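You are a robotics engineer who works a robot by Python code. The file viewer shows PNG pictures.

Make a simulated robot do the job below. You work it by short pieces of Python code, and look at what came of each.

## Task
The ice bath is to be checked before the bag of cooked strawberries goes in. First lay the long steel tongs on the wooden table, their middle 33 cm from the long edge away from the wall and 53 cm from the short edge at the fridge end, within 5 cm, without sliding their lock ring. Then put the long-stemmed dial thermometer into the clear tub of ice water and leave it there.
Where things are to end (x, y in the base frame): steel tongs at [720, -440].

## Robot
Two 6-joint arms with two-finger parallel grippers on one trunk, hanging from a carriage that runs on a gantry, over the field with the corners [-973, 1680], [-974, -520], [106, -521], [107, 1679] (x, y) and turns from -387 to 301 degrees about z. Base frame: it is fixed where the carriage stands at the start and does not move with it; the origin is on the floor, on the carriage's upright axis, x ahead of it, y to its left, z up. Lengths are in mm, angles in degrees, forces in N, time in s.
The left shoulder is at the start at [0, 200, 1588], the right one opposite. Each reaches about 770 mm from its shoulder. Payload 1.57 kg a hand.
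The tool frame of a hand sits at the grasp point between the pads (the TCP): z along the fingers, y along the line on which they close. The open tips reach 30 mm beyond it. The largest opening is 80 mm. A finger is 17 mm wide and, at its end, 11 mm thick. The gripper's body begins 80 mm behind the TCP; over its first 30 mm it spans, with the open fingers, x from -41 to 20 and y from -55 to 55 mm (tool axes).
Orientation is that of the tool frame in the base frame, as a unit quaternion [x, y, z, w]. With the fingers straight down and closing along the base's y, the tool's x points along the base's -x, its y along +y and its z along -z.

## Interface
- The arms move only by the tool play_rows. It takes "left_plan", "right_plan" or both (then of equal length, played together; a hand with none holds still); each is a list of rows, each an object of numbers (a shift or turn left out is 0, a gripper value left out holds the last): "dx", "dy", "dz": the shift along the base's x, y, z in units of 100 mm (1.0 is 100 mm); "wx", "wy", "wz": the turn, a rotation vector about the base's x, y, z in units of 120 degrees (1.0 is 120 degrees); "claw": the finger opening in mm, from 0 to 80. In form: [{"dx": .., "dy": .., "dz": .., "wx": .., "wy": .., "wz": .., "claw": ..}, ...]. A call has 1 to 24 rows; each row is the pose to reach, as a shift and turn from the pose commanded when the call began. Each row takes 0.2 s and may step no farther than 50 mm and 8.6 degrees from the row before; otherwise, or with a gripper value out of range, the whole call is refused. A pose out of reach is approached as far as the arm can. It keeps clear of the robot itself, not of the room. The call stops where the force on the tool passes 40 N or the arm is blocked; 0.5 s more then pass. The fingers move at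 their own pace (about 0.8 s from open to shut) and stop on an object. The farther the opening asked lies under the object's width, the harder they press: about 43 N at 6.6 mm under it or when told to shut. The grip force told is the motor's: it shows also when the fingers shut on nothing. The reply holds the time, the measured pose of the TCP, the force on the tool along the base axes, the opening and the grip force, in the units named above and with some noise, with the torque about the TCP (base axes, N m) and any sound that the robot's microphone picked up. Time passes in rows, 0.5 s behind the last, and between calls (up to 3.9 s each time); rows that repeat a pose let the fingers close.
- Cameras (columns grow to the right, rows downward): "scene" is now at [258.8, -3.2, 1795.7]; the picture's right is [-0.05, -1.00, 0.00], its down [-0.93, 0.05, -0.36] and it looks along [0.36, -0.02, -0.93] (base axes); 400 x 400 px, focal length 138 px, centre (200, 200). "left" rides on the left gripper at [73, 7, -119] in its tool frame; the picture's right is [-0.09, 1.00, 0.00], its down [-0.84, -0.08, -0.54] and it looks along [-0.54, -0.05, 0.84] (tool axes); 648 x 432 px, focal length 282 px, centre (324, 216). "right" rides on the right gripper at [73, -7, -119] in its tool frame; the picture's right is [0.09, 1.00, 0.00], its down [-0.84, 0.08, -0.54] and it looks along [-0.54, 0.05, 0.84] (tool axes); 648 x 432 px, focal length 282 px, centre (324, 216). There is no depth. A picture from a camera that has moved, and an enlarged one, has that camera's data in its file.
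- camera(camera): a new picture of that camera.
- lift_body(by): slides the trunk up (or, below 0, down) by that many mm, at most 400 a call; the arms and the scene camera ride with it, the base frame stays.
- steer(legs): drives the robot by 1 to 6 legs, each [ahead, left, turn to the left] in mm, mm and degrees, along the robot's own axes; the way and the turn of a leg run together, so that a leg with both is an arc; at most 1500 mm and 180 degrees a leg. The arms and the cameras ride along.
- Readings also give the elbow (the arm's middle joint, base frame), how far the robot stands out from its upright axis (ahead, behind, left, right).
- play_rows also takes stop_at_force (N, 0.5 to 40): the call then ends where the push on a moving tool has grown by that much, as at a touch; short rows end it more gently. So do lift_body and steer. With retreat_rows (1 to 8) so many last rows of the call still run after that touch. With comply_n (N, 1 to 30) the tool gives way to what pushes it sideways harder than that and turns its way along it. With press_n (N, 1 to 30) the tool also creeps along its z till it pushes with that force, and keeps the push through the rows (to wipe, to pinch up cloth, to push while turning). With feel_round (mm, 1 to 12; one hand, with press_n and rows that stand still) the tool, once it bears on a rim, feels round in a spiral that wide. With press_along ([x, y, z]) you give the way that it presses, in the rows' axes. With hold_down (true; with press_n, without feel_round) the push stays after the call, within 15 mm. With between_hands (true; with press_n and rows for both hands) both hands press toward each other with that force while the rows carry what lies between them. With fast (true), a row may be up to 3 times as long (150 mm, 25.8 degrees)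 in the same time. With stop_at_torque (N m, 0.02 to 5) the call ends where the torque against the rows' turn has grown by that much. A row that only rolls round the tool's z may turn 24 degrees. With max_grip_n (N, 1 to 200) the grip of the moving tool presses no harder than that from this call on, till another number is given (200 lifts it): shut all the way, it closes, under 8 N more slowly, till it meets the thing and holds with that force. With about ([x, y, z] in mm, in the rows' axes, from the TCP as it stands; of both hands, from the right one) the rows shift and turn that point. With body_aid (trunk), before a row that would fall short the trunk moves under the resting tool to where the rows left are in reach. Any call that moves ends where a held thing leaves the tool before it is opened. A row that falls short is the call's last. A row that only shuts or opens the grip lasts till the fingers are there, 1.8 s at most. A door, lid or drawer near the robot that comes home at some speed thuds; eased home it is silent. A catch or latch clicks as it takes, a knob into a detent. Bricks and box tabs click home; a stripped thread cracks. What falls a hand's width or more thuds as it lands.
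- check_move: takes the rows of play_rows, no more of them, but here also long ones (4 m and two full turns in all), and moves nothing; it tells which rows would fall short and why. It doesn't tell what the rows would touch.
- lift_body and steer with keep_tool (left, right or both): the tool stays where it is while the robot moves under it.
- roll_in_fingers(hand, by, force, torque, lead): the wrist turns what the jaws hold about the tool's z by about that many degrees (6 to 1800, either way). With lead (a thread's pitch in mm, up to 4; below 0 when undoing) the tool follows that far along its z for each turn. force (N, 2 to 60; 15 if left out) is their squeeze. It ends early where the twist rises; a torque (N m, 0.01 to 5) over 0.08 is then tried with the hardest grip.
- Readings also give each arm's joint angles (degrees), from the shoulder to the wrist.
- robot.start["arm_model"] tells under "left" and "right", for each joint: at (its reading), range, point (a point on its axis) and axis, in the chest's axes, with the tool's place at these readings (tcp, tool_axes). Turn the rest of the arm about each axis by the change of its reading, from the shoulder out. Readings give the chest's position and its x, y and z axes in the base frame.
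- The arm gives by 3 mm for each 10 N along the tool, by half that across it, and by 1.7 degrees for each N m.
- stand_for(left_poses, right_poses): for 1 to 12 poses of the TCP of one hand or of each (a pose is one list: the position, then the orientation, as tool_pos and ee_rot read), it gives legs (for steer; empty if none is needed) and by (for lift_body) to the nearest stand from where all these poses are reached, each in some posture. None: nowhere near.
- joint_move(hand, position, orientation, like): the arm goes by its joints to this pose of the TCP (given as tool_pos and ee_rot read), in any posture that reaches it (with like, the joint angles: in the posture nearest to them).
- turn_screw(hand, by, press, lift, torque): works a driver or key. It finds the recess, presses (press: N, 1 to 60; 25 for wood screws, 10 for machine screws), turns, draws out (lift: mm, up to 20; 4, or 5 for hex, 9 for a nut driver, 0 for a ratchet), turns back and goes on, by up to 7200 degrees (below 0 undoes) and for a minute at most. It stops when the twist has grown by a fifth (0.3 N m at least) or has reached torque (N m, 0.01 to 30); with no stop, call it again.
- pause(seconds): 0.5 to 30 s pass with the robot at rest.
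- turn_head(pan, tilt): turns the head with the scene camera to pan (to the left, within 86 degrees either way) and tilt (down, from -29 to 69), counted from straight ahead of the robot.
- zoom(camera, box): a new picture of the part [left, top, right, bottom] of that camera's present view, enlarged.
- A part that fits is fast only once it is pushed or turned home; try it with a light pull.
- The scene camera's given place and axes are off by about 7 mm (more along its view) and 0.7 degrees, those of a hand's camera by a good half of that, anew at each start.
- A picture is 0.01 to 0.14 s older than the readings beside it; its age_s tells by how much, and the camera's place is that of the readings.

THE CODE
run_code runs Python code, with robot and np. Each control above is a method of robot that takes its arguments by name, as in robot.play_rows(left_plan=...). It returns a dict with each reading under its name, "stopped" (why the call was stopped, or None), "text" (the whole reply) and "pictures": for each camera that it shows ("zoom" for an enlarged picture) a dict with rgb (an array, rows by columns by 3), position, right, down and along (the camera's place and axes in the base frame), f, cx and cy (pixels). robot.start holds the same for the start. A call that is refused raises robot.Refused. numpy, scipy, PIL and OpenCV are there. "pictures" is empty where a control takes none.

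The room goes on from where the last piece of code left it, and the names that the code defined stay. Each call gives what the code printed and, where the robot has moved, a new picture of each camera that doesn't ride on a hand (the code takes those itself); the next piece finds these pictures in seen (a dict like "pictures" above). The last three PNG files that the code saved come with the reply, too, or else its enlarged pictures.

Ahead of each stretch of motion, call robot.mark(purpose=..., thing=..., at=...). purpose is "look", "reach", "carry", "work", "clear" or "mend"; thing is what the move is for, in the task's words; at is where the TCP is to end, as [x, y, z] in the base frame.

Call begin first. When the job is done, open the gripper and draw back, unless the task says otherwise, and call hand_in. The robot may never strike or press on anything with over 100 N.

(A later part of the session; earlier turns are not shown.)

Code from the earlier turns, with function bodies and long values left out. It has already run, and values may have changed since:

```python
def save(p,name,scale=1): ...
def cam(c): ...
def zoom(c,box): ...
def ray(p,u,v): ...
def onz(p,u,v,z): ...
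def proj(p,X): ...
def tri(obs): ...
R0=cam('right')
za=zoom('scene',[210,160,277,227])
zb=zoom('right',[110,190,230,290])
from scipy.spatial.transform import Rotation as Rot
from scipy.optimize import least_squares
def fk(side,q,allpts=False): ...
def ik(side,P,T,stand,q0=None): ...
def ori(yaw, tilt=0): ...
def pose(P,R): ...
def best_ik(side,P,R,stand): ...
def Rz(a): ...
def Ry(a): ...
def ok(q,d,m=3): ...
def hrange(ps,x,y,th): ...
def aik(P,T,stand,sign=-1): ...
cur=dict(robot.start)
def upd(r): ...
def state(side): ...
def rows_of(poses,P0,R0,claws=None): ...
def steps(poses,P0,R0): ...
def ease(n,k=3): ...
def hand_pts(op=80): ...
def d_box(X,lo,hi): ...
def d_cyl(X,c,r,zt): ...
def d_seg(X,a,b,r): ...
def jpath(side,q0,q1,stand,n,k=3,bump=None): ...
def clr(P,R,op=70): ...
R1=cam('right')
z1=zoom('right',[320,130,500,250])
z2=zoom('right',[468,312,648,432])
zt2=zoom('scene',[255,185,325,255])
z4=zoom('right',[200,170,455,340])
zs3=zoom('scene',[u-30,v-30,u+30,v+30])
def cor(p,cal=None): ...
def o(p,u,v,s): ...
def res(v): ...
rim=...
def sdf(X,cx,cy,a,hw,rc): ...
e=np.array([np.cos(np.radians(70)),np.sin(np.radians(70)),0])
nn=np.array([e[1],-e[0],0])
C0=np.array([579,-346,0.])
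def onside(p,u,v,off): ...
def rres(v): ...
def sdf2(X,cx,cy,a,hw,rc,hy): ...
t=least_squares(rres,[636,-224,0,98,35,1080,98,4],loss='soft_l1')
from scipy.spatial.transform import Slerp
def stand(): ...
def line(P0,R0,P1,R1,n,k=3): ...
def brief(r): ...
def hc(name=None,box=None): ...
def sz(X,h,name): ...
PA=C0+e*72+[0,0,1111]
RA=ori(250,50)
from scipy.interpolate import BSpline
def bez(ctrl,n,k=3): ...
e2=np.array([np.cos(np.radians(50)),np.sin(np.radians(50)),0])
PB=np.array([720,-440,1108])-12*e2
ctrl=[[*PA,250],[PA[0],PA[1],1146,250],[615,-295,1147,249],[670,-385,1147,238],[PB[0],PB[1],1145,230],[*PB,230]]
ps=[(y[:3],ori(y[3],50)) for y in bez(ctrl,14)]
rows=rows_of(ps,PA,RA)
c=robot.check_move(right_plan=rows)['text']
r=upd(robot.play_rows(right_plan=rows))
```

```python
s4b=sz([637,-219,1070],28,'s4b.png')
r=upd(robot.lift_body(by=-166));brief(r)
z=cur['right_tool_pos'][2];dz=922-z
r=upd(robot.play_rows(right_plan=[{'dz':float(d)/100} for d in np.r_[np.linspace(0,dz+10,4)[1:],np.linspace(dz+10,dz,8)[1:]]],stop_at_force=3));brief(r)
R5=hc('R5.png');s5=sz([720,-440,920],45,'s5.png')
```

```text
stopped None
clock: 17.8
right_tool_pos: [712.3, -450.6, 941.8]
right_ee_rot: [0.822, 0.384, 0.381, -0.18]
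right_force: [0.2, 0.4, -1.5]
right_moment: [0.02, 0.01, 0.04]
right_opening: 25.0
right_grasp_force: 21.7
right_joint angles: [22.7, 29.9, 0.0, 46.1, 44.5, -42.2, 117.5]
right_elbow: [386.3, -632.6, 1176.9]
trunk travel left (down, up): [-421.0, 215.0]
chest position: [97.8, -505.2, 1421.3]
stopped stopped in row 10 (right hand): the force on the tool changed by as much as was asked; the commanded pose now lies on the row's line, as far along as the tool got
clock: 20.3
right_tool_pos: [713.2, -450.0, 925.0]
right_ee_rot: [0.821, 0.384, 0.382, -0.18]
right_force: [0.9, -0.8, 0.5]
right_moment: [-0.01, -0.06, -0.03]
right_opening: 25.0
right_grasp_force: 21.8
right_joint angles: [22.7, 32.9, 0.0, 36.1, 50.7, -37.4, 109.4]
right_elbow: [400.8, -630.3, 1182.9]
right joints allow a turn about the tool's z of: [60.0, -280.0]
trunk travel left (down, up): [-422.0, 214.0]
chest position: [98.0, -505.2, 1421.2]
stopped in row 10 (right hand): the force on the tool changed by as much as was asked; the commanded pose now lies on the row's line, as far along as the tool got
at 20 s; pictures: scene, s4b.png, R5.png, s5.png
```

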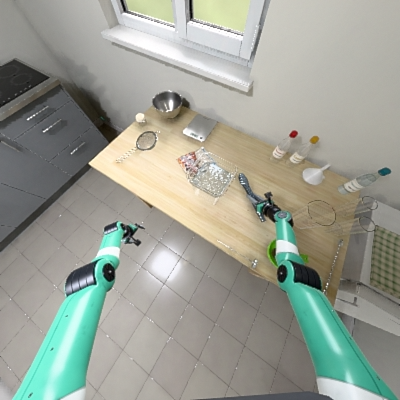

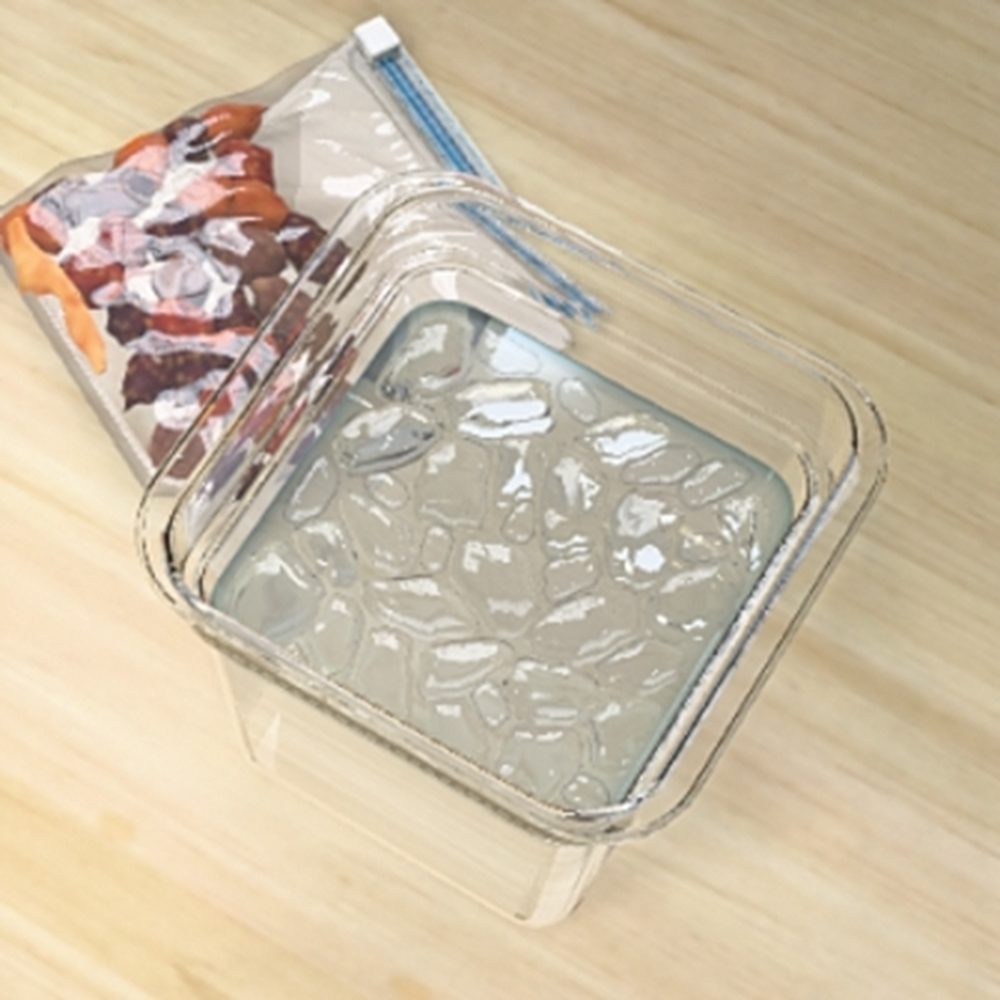

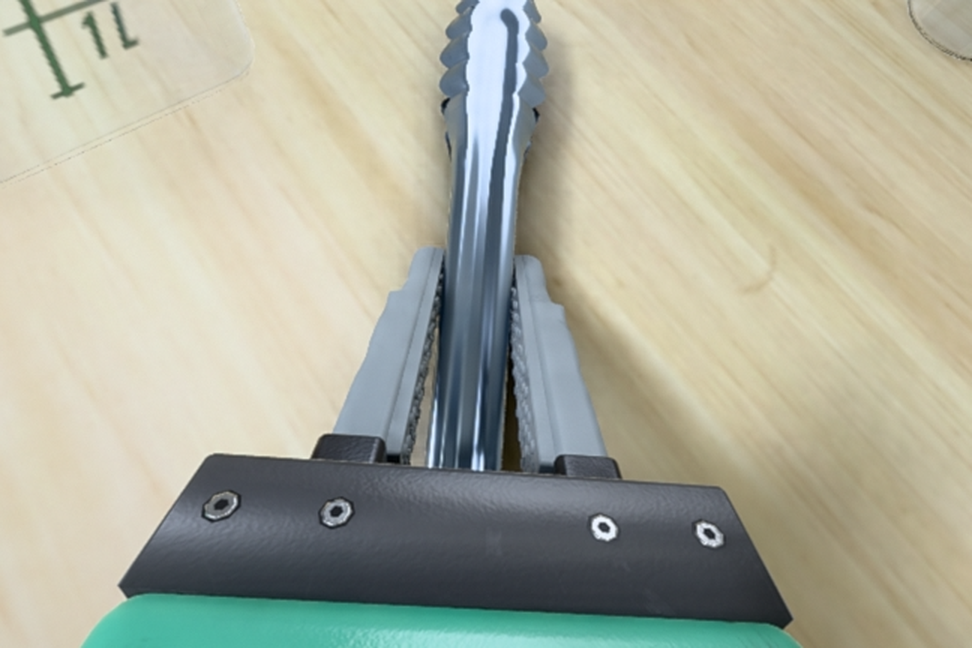

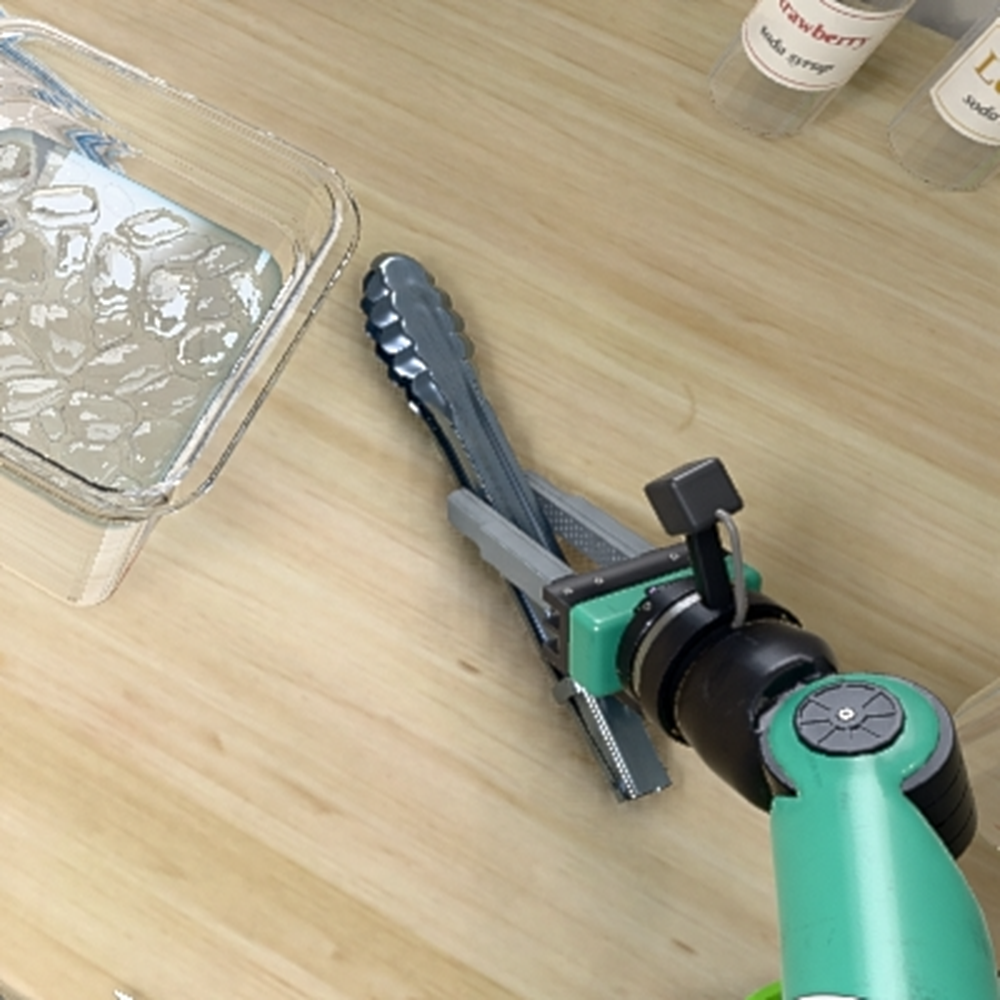

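```python
s6=sz([412,-520,910],34,'s6.png');s7=sz([637,-219,1050],36,'s7.png')
# funnel rim from R0 and zt2
fr=[(zt2,2.5,[(565,215),(600,165),(670,145),(750,163),(820,208),(878,310),(850,405),(760,443),(690,432)]),(R0,1.5,[(5,462),(50,460),(100,470),(10,567),(60,583),(110,593)]),(zs3,2.5,[(930,337),(890,395),(877,470),(895,560),(935,625)])]
def fres(v): return [np.linalg.norm(onz(cor(p),u/sc,w/sc,v[2])[:2]-v[:2])-v[3] for p,sc,pts in fr for u,w in pts]
t=least_squares(fres,[515,-700,990,70],loss='soft_l1');print('funnel',t.x.round(1),t.fun.round(1));FUN=t.x
print([onz(cor(zs3),u/2.5,v/2.5,918.5).round(1) for u,v in ((738,565),(686,692),(727,566),(753,578),(670,680),(700,693))])
```

```text
funnel [ 508.6 -671.7  978.4   69.5] [-2.6 -0.1  0.3 -0.2  0.4  0.  -1.9 -1.5 -0.6 -1.3  2.5  4.3  4.3  0.1
 -0.5 -0.9  0.5  0.9  1.  -0.2]
[array([ 435.8, -597.9,  918.5]), array([ 389.3, -600.3,  918.5]), array([ 433.4, -594.8,  918.5]), array([ 434.8, -604.2,  918.5]), array([ 389.8, -594. ,  918.5]), array([ 391.6, -604.5,  918.5])]
at 20 s; pictures: s6.png, s7.png
```

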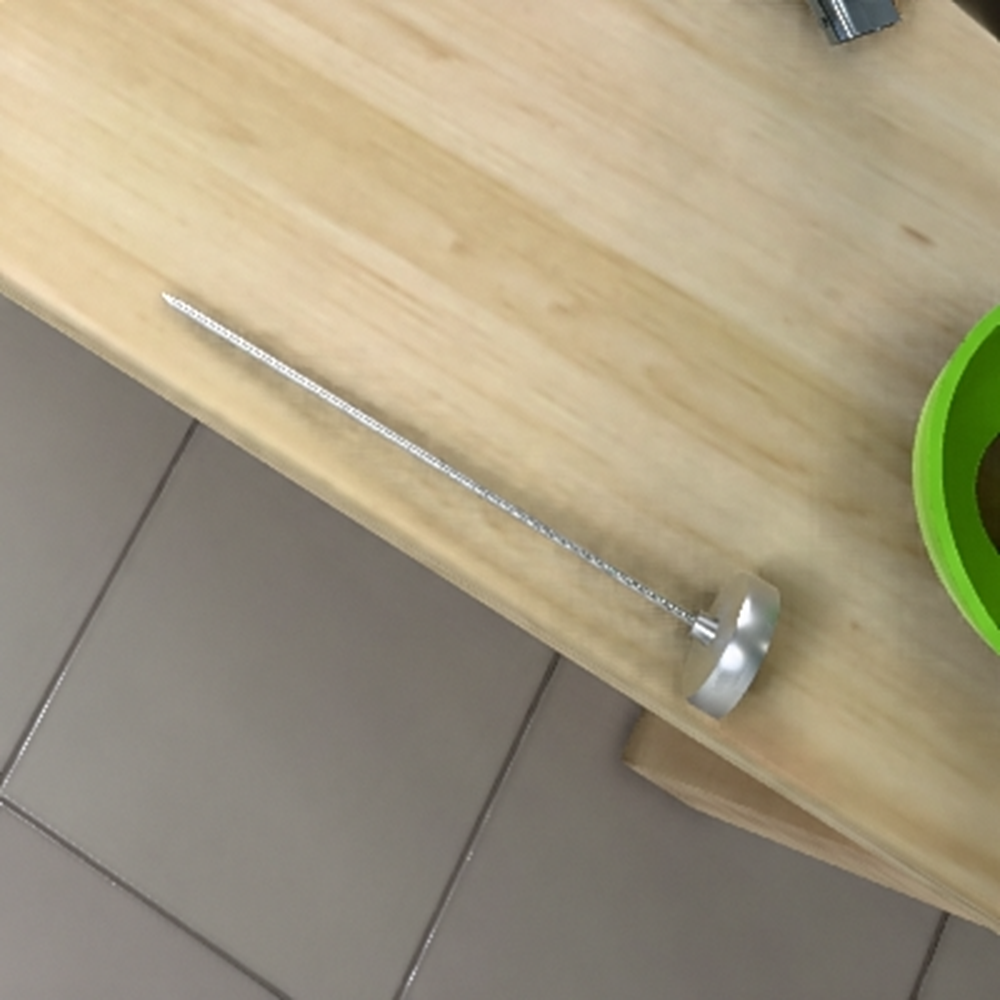

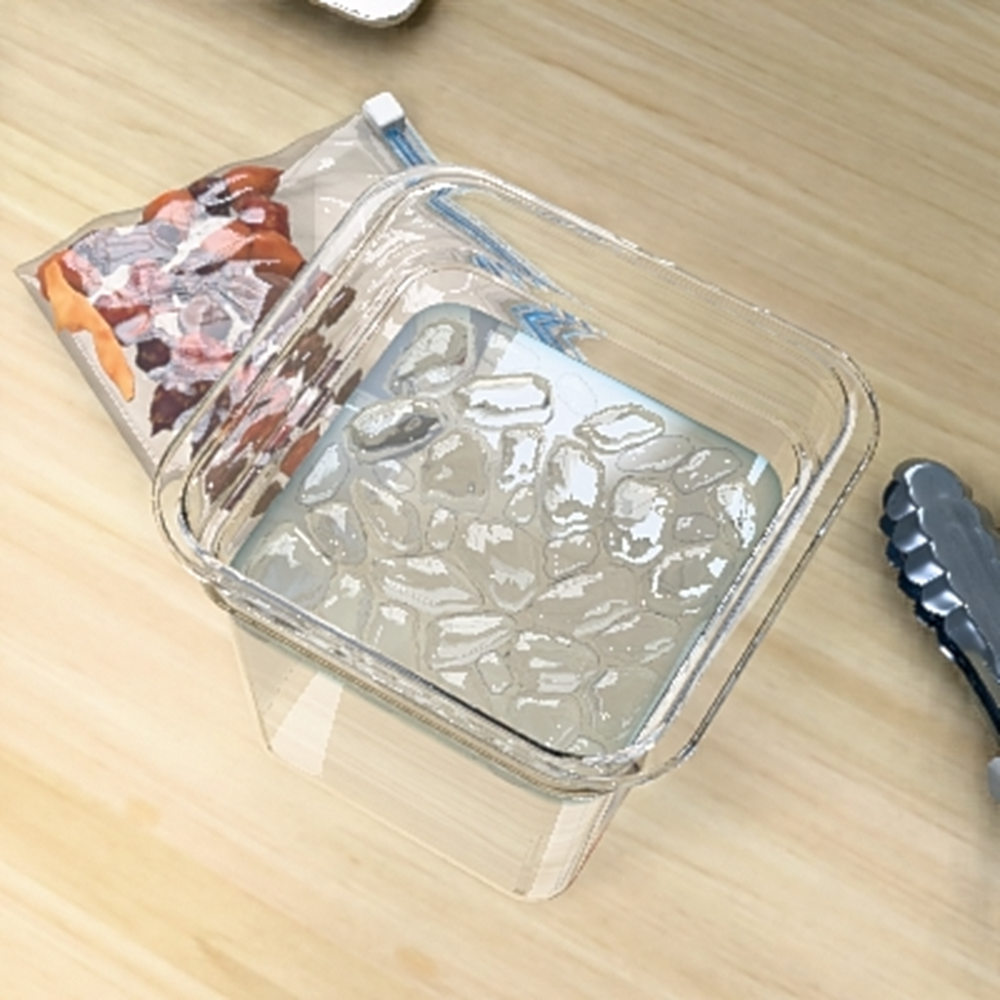

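```python
inner=[(s7,2.5,[(182,500),(195,455),(280,340),(375,215),(430,182),(480,190),(640,283),(800,360),(848,410),(835,465),(750,600),(655,745),(600,762),(540,748),(400,665),(225,565)]),
(s4b,2.5,[(166,545),(185,490),(280,355),(380,220),(440,192),(640,298),(820,385),(857,440),(835,505),(740,655),(640,795),(580,816),(400,730),(195,605)])]
def ires(v): return [sdf(onz(cor(p),(u+.5)/sc,(w+.5)/sc,1082),*v) for p,sc,pts in inner for u,w in pts]
t=least_squares(ires,[637,-219,0,86,25],loss='soft_l1');print('inner',t.x.round(1),t.fun.round(1));INN=t.x
print('tip',onz(cor(s6),162/2.5,294/2.5,898).round(1),'junc',onz(cor(s6),714/2.5,634/2.5,918.5).round(1),[onz(cor(s6),u/2.5,v/2.5,919).round(1) for u,v in ((748,572),(779,591),(686,699),(718,718))])
DC=np.array([412.5,-599.5,919.0]);TIP=np.array([413,-393.3,898.0])
def gC(b,t=5): return Rot.from_euler('y',-b,degrees=True)*ori(-90,t)
x,y,_,th=stand()
for h in (1610,1620,1630):
    print(h)
    for b,up in ((10,0),(12,0),(15,25),(22,50),(28,70),(32,70)):
        R=gC(b);P=DC-20*R.as_matrix()[:,2]+[0,0,up];print('  ',b,up,aik(P,R.as_matrix(),(x,y,h,th)))
```

```text
inner [ 635.6 -220.5   -0.6   89.1   31.7] [-0.3  0.9  2.4  3.3  2.7 -1.4 -6.8 -4.5  0.5  1.3  1.8  2.5 -0.  -2.1
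 -2.9 -2.5 -0.2 -0.9  0.5  0.7  0.3 -6.4 -1.6  0.8  0.5  0.6 -0.7 -0.7
  0.1  0.2]
tip [ 412.4 -392.   898. ] junc [ 412.9 -592.8  918.5] [array([ 435.5, -594.3,  919. ]), array([ 435.7, -605.1,  919. ]), array([ 390.9, -593. ,  919. ]), array([ 391.3, -603.8,  919. ])]
1610
   10 0 (array([ 18.1, -10.4,   0. ,  70.4,   2.5, -49. , 105. ]), 480)
   12 0 (array([ 17.2, -11.6,   0. ,  70.9,   1.6, -46.4, 106.3]), 479)
   15 25 (array([ 15.7, -16.4,   0. ,  81.3,  -0.2, -49.1, 108.7]), 454)
   22 50 (array([ 11.2, -22.5,   0. ,  89.7,  -5.7, -45.1, 116.1]), 431)
   28 70 (array([  5.7, -26.8,   0. ,  94.6, -13.3, -41.4, 126. ]), 417)
   32 70 (array([  0.9, -28. ,   0. ,  92.7, -21.9, -36.8, 137.1]), 423)
1620
   10 0 (array([ 18.1,  -9. ,   0. ,  65.9,   2.6, -46. , 104.8]), 489)
   12 0 (array([ 17.2, -10.1,   0. ,  66.5,   1.6, -43.4, 106.2]), 488)
   15 25 (array([ 15.7, -15.2,   0. ,  77.5,  -0.2, -46.4, 108.8]), 464)
   22 50 (array([ 11.2, -21.5,   0. ,  86.2,  -6. , -42.7, 116.4]), 441)
   28 70 (array([  5.7, -25.8,   0. ,  91.3, -14. , -39.1, 126.8]), 427)
   32 70 (array([  0.9, -26.9,   0. ,  89.3, -23.2, -34.7, 138.6]), 433)
1630
   10 0 (array([ 18.1,  -7.3,   0. ,  61.1,   2.8, -42.8, 104.6]), 499)
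   12 0 (array([ 17.2,  -8.4,   0. ,  61.6,   1.7, -40.3, 106.1]), 498)
   15 25 (array([ 15.7, -13.9,   0. ,  73.5,  -0.2, -43.7, 108.8]), 473)
   22 50 (array([ 11.2, -20.3,   0. ,  82.6,  -6.3, -40.3, 116.8]), 451)
   28 70 (array([  5.7, -24.7,   0. ,  87.8, -14.7, -36.8, 127.8]), 437)
   32 70 (array([  0.9, -25.7,   0. ,  85.7, -24.6, -32.5, 140.3]), 442)
at 20 s; pictures: none, as the robot has not moved
```

```python
robot.mark(purpose='clear',thing='steel tongs',at=[713,-450,1133])
r=upd(robot.play_rows(right_plan=[{'claw':66}]));print(r['right_opening'],r['right_force'],r['stopped'])
r=upd(robot.lift_body(by=208));brief(r)
R6=hc('R6.png')
Rp=gC(17);Pp=DC-20*Rp.as_matrix()[:,2]+[0,0,55]
ps=line(*state('right'),Pp,Rp,14)
def clr(P,R,op=66):
    X=P+R.apply(hand_pts(op))
    return round(d_box(X,[543,-322,0],[731,-117,1083])),round(d_cyl(X,FUN[:2],71,980)),round(d_box(X,[385,-980,0],[1150,530,897])),round(d_cyl(X,[739,-729],70,1300))
for P,R in ps: print(P.round(),aik(P,R.as_matrix(),stand()),clr(P,R))
print(steps(ps,*state('right')))
Rg=gC(6);Pg=DC-20*Rg.as_matrix()[:,2];print(Pg,aik(Pg,Rg.as_matrix(),stand()),clr(Pg,Rg))
rows=rows_of(ps,*state('right'));print(robot.check_move(right_plan=rows)['text'])
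```

```text
65.7 [-0.7, -0.4, 1.2] None
stopped None
clock: 23.9
right_tool_pos: [711.0, -450.1, 1133.4]
right_ee_rot: [0.821, 0.383, 0.382, -0.18]
right_force: [-0.1, -0.4, 0.2]
right_moment: [0.02, -0.02, 0.0]
right_opening: 65.7
right_grasp_force: 0.1
right_joint angles: [22.6, 32.9, 0.0, 35.6, 51.2, -37.0, 108.9]
right_elbow: [401.0, -624.0, 1397.6]
trunk travel left (down, up): [-630.0, 6.0]
chest position: [97.0, -503.3, 1632.0]
[ 703. -454. 1130.] (array([ 22.9,  29.9,   0. ,  41.3,  47.4, -39.4, 111.7]), 528) (89, 214, 206, 83)
[ 686. -463. 1122.] (array([ 23.2,  25.6,   0. ,  48.5,  42.4, -42.7, 114.2]), 519) (95, 202, 196, 91)
[ 660. -475. 1110.] (array([ 23.5,  20.1,   0. ,  56.8,  36.9, -46.7, 115.6]), 506) (107, 183, 182, 99)
[ 635. -488. 1098.] (array([ 23.7,  15.3,   0. ,  63.4,  32.5, -49.8, 115.4]), 494) (122, 165, 168, 104)
[ 610. -500. 1087.] (array([ 23.7,  10.9,   0. ,  68.8,  28.8, -52.3, 114.5]), 483) (137, 149, 154, 113)
[ 584. -513. 1075.] (array([ 23.7,   6.7,   0. ,  73.3,  25.3, -54.1, 113.2]), 473) (153, 130, 140, 123)
[ 559. -526. 1063.] (array([ 23.4,   2.7,   0. ,  77. ,  21.9, -55.1, 111.6]), 465) (169, 105, 127, 135)
[ 533. -538. 1052.] (array([ 23. ,  -1.2,   0. ,  80. ,  18.5, -55.6, 110. ]), 457) (189, 83, 114, 149)
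[ 508. -551. 1040.] (array([ 22.3,  -5. ,   0. ,  82.3,  15.1, -55.3, 108.5]), 451) (199, 62, 102, 165)
[ 483. -563. 1028.] (array([ 21.4,  -8.6,   0. ,  84. ,  11.6, -54.4, 107.5]), 447) (204, 41, 89, 183)
[ 457. -576. 1016.] (array([ 20. , -12.1,   0. ,  84.9,   7.8, -52.9, 107. ]), 444) (213, 25, 77, 202)
[ 432. -589. 1005.] (array([ 18.1, -15.4,   0. ,  85.2,   3.6, -50.9, 107.5]), 444) (228, 12, 65, 219)
[ 415. -597.  997.] (array([ 16.5, -17.4,   0. ,  84.9,   0.5, -49.3, 108.6]), 445) (240, 10, 58, 230)
[ 407. -601.  993.] (array([ 15.5, -18.4,   0. ,  84.6,  -1.2, -48.5, 109.4]), 445) (246, 11, 55, 237)
(np.float64(30.636222455801747), np.float64(4.769153736571093))
[ 410.41738598 -601.24311485  938.81474879] (array([ 20.3,  -4.4,   0. ,  58.6,   4.5, -47.2, 101.5]), 503) (229, 8, 9, 223)
every row is in reach
at 24 s; pictures: scene, R6.png
```

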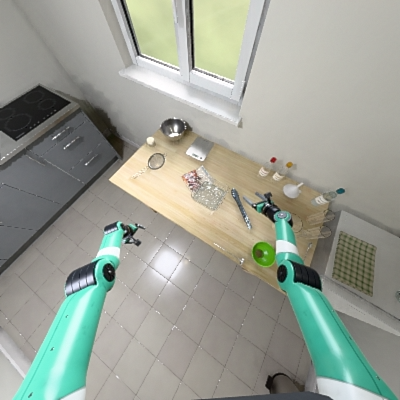

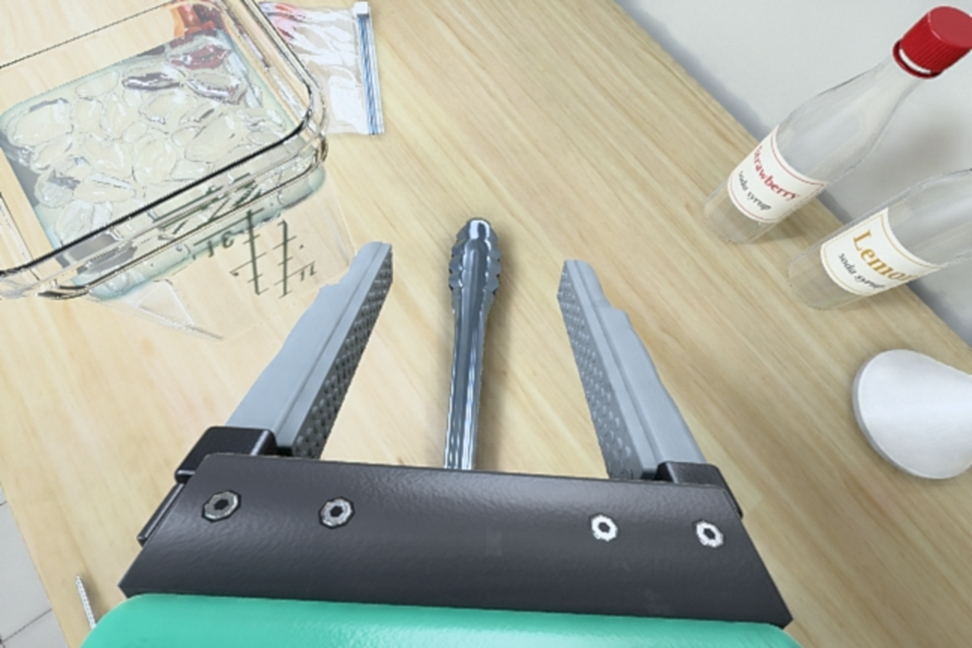

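```python
Rp=gC(16,3);Pp=DC-20*Rp.as_matrix()[:,2]+[0,6,52]
qa,_=aik(state('right')[0],state('right')[1].as_matrix(),stand());qb,_=aik(Pp,Rp.as_matrix(),stand())
ps=jpath('right',qa,qb,stand(),14,3,bump=[-4,0,0,9,0,-4,0]);ps[-1]=(Pp,Rp)
for P,R in ps: print(P.round(),aik(P,R.as_matrix(),stand()),clr(P,R,62))
print(steps(ps,*state('right')))
rows=rows_of(ps,*state('right'),claws=[62]*14);c=robot.check_move(right_plan=rows)['text'];print(c)
assert 'every row' in c and min(min(clr(P,R,62)) for P,R in ps)>=14
robot.mark(purpose='reach',thing='dial thermometer',at=[410,-601,939])
r=upd(robot.play_rows(right_plan=rows));brief(r)
R7=hc('R7.png');z7=hc('z7.png',[230,110,410,230]);s8=sz([720,-440,910],35,'s8.png')
```

```text
[ 703. -445. 1131.] (array([ 22. ,  31. ,   0. ,  39.1,  49.1, -38.3, 109.7]), 530) (83, 217, 207, 86)
[ 687. -437. 1125.] (array([ 20.6,  28.3,   0. ,  43.4,  46. , -39.9, 110.1]), 525) (74, 213, 200, 99)
[ 663. -430. 1115.] (array([ 18.5,  24.2,   0. ,  49.5,  41.4, -41.9, 110.7]), 517) (65, 205, 187, 118)
[ 638. -428. 1104.] (array([ 16.7,  20.1,   0. ,  55.1,  36.8, -43.8, 111.2]), 509) (65, 192, 173, 137)
[ 613. -432. 1091.] (array([ 15.2,  16. ,   0. ,  60.2,  32.1, -45.5, 111.8]), 500) (71, 178, 158, 155)
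[ 588. -440. 1078.] (array([ 13.8,  11.9,   0. ,  64.8,  27.5, -46.9, 112.4]), 491) (83, 164, 143, 164)
[ 563. -452. 1065.] (array([ 12.7,   7.8,   0. ,  69. ,  22.9, -48.1, 113. ]), 483) (99, 149, 128, 174)
[ 539. -469. 1051.] (array([ 11.8,   3.7,   0. ,  72.6,  18.2, -49.1, 113.6]), 475) (123, 134, 113, 183)
[ 514. -489. 1038.] (array([ 11.1,  -0.3,   0. ,  75.7,  13.6, -49.8, 114.2]), 468) (151, 119, 99, 191)
[ 489. -512. 1025.] (array([ 10.6,  -4.4,   0. ,  78.3,   9. , -50.4, 114.8]), 462) (162, 90, 86, 200)
[ 463. -537. 1012.] (array([ 10.4,  -8.5,   0. ,  80.4,   4.4, -50.7, 115.3]), 456) (180, 60, 73, 211)
[ 436. -565. 1001.] (array([ 10.4, -12.6,   0. ,  82. ,  -0.3, -50.8, 115.9]), 452) (205, 32, 62, 225)
[ 417. -584.  994.] (array([ 10.5, -15.3,   0. ,  82.8,  -3.4, -50.7, 116.3]), 450) (225, 20, 56, 236)
[ 407. -595.  990.] (array([ 10.6, -16.7,   0. ,  83.1,  -4.9, -50.6, 116.5]), 449) (236, 17, 53, 241)
(np.float64(40.32161738747123), np.float64(5.703491201914629))
every row is in reach
stopped None
clock: 27.3
right_tool_pos: [408.7, -594.5, 991.7]
right_ee_rot: [0.698, 0.702, 0.116, 0.081]
right_force: [0.2, 0.3, -0.1]
right_moment: [0.02, -0.01, 0.0]
right_opening: 61.9
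right_grasp_force: 0.1
right_joint angles: [10.1, -16.4, 0.0, 82.8, -5.3, -50.8, 117.3]
right_elbow: [164.5, -689.8, 1331.5]
right joints allow a turn about the tool's z of: [50.0, -290.0]
trunk travel left (down, up): [-630.0, 6.0]
chest position: [97.0, -503.4, 1631.7]
at 27 s; pictures: scene, R7.png, z7.png, s8.png
```

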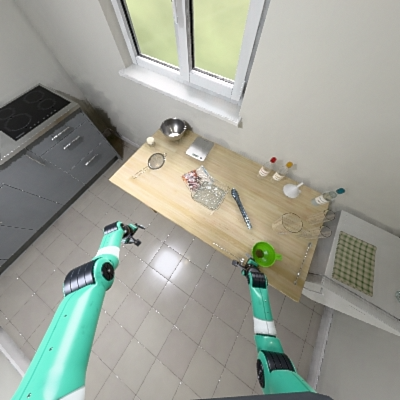

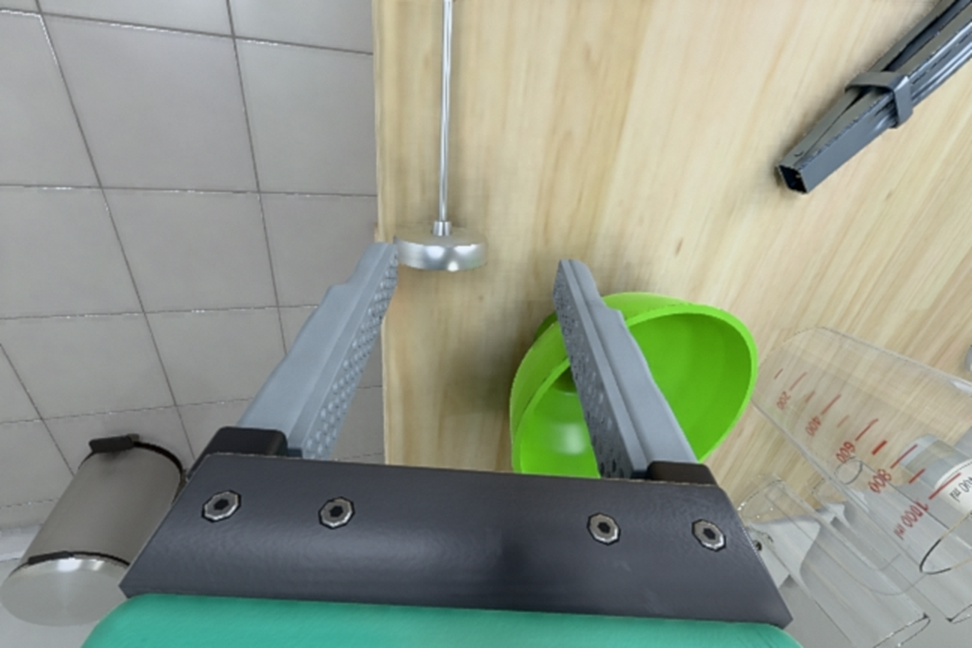

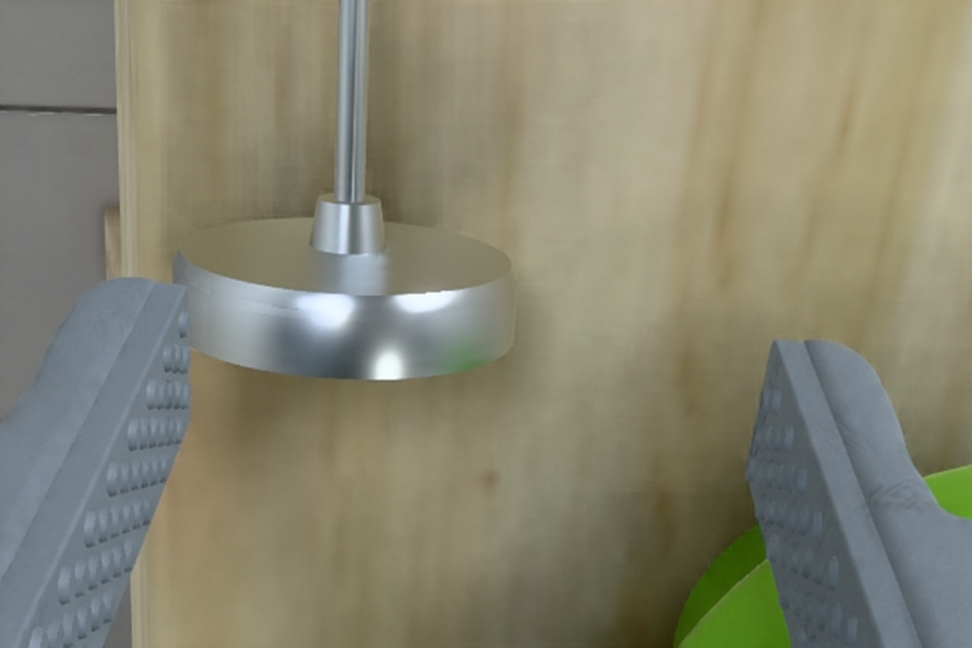

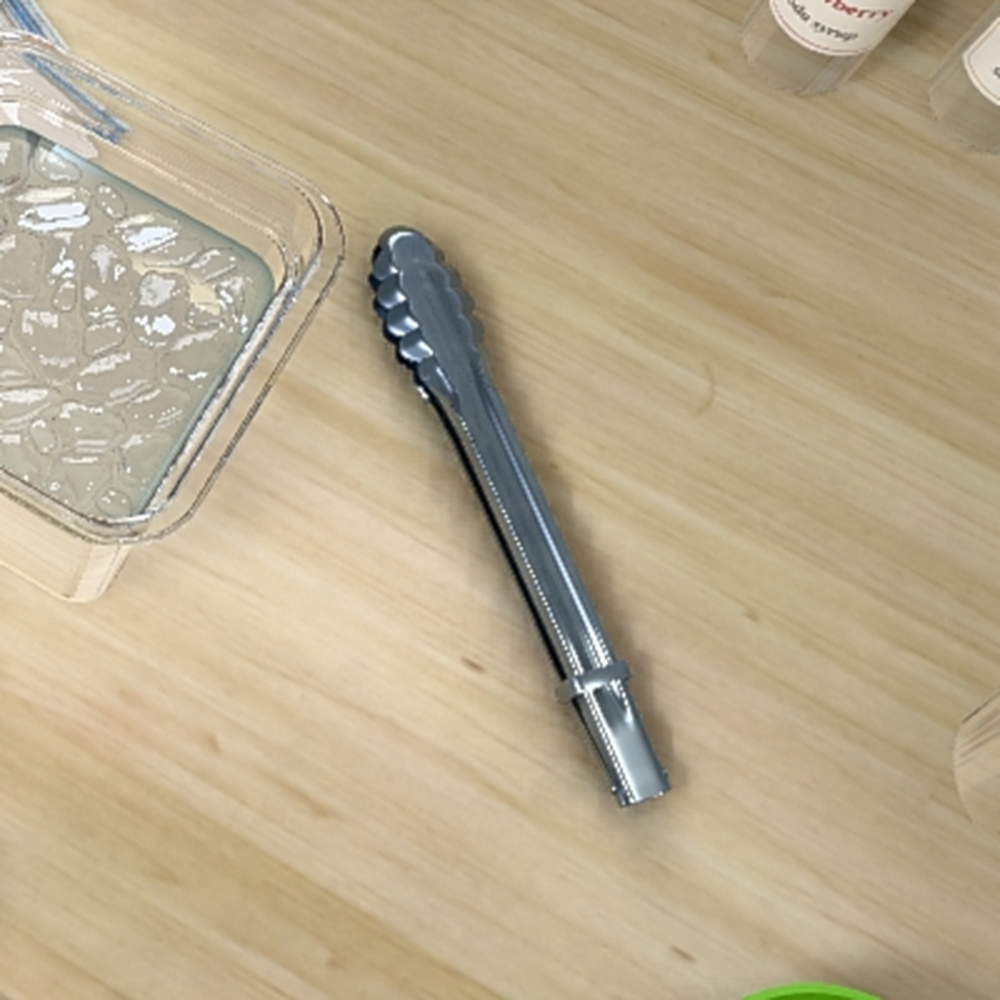

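```python
a=onz(cor(s8),398/2.5,228/2.5,915);b=onz(cor(s8),648/2.5,797/2.5,918);g=onz(cor(s8),603/2.5,675/2.5,926)
print('tongs',a.round(),b.round(),'mid',((a+b)/2).round(),'ring from hinge',np.linalg.norm(g-b).round(1), 'before',np.linalg.norm(onz(cor(za),778/2.5,425/2.5,1112)-onz(cor(za),928/2.5,478/2.5,1104)).round(1))
print('junc',tri([(cor(z7),345/1.5,256/1.5),(cor(zb),392/1.5,322/1.5),(cor(s6),714/2.5,634/2.5)]))
print([onz(cor(z7),u/1.5,v/1.5,919).round(1) for u,v in ((173,275),(516,300),(345,256),(512,265),(513,338))], onz(cor(R7),448/1.5,1/1.5,906).round(1))
P,R=state('right')
# where the finger tips appear, in tool axes
for u,v in ((186,287),(774,341),(188,420),(747,472)):
    oo,d=ray(cor(z7),u/1.5,v/1.5);ot=R.inv().apply(oo-P);dt=R.inv().apply(d);print((ot+dt*(30-ot[2])/dt[2]).round(1))
```

```text
tongs [ 823. -325.  915.] [ 622. -559.  918.] mid [ 722. -442.  916.] ring from hinge 58.6 before 59.0
junc (array([ 410.9, -592.5,  920. ]), array([2. , 0.3, 1.9]))
[array([ 387.2, -595.3,  919. ]), array([ 432.9, -598.9,  919. ]), array([ 409. , -592.8,  919. ]), array([ 431.8, -593.9,  919. ]), array([ 433. , -604.4,  919. ])] [ 410.1 -503.   906. ]
[  9.  -32.8  30. ]
[ 9.2 28.7 30. ]
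[ -6.4 -32.8  30. ]
[-6.6 28.7 30. ]
at 27 s; pictures: none, as the robot has not moved
```

```python
DC=np.array([412.2,-599.0,919.0])
Rg=gC(6,3);Pg=DC+[0,-.7,0]-19*Rg.as_matrix()[:,2]
ps=line(Pp,Rp,Pg,Rg,7)
print([clr(P,R,60) for P,R in ps])
rows=rows_of(ps,Pp,Rp,claws=[58]*7);c=robot.check_move(right_plan=rows)['text'];print(c);assert 'every row' in c
r=upd(robot.play_rows(right_plan=rows));brief(r);print(Pg)
z8=hc('z8.png',[230,120,410,240]);s9=sz(DC+[0,30,20],25,'s9.png')
```

```text
[(235, 17, 50, 241), (233, 17, 44, 240), (231, 16, 36, 236), (229, 15, 27, 232), (227, 14, 17, 228), (226, 12, 11, 225), (226, 12, 8, 224)]
every row is in reach
stopped None
clock: 29.1
right_tool_pos: [411.8, -600.9, 939.4]
right_ee_rot: [0.705, 0.706, 0.055, 0.019]
right_force: [0.2, -1.3, -0.5]
right_moment: [0.01, 0.0, 0.0]
right_opening: 58.0
right_grasp_force: 0.0
right_joint angles: [17.4, -3.8, 0.0, 58.3, 1.3, -47.8, 106.5]
right_elbow: [224.2, -665.5, 1327.1]
right joints allow a turn about the tool's z of: [60.0, -280.0]
trunk travel left (down, up): [-630.0, 6.0]
chest position: [97.0, -503.3, 1631.7]
[ 410.216681   -600.69438317  937.87001982]
at 29 s; pictures: scene, z8.png, s9.png
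```

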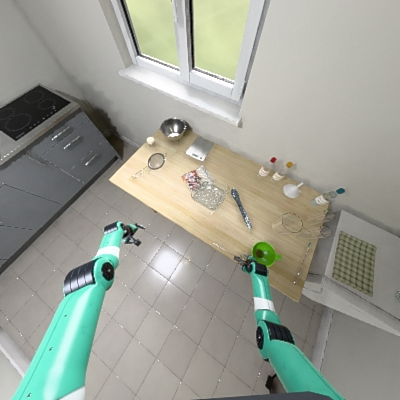

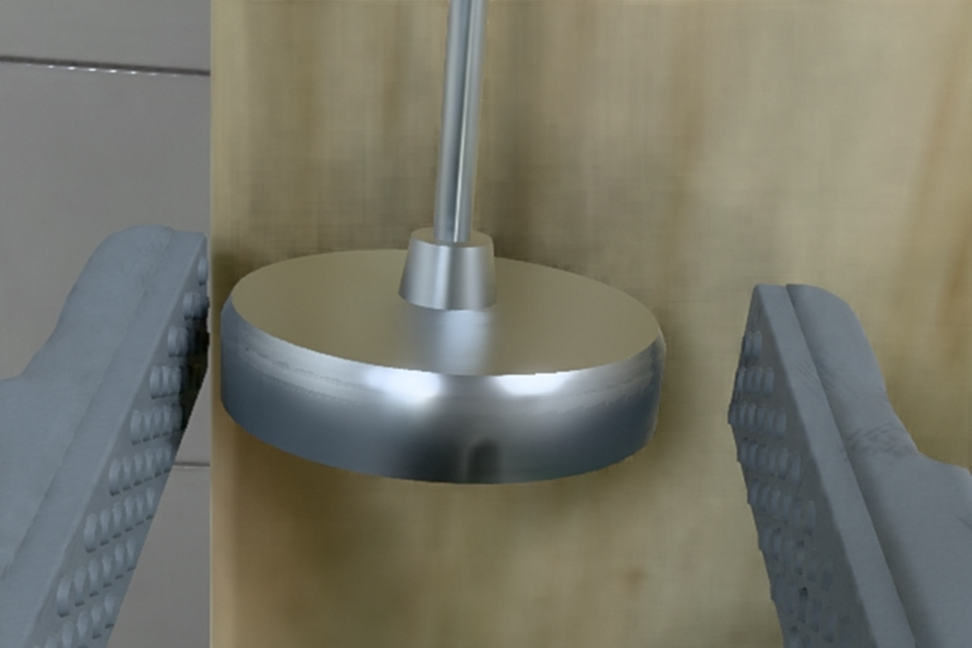

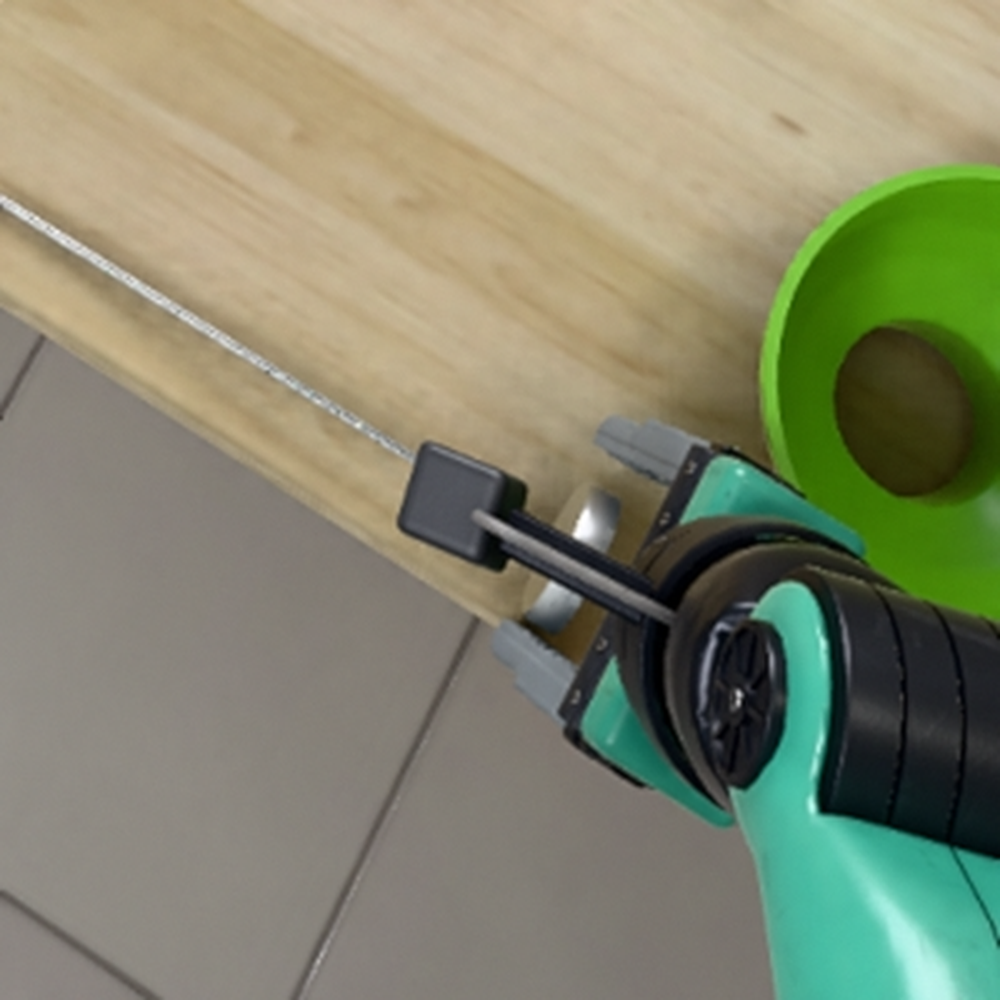

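```python
r=upd(robot.play_rows(right_plan=[{'claw':0}],max_grip_n=20));brief(r)
z9=hc('z9.png',[230,120,410,240]);R9=hc('R9.png')
P,R=state('right');DCt=R.inv().apply(DC-P);DCt[1]=0;TIPt=R.inv().apply(TIP-P);TIPt[1]=0;print(DCt,TIPt,np.linalg.norm(TIPt-DCt))
print('corner',[onz(cor(p),u/2.5,v/2.5,1082).round(1) for p,u,v in ((s7,540,748),(s7,600,762),(s7,655,745),(s4b,580,816),(s4b,640,795))])
print([onz(cor(p),u/1.5,v/1.5,1082).round(1) for p,u,v in ((z4,195,335),(z4,225,378),(z4,275,400),(z4,340,398),(z2,220,315),(z2,290,325),(z2,360,302),(z2,400,245))])
```

```text
stopped None
clock: 30.4
right_tool_pos: [411.7, -600.9, 939.3]
right_ee_rot: [0.705, 0.707, 0.054, 0.019]
right_force: [0.3, 0.8, -0.6]
right_mean force: [-0.09, -0.08, -0.05]
right_moment: [-0.02, 0.02, -0.01]
right_opening: 43.4
right_grasp_force: 16.1
right_joint angles: [17.4, -3.8, 0.0, 58.3, 1.3, -47.9, 106.6]
right_elbow: [224.2, -665.5, 1327.1]
right joints allow a turn about the tool's z of: [60.0, -280.0]
trunk travel left (down, up): [-630.0, 6.0]
chest position: [97.0, -503.4, 1631.7]
[ 0.89486498  0.         20.31263029] [205.30319752   0.          51.45159631] 206.7665389202693
corner [array([ 548.2, -280. , 1082. ]), array([ 554.1, -298.2, 1082. ]), array([ 568.3, -309.9, 1082. ]), array([ 551.8, -294.2, 1082. ]), array([ 567.4, -306.3, 1082. ])]
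[array([ 548.4, -284.3, 1082. ]), array([ 553. , -296.4, 1082. ]), array([ 562.5, -304.4, 1082. ]), array([ 576.3, -307.7, 1082. ]), array([ 549. , -287.9, 1082. ]), array([ 554. , -296.2, 1082. ]), array([ 563.3, -303.6, 1082. ]), array([ 574.8, -306.6, 1082. ])]
at 30 s; pictures: scene, z9.png, R9.png
```

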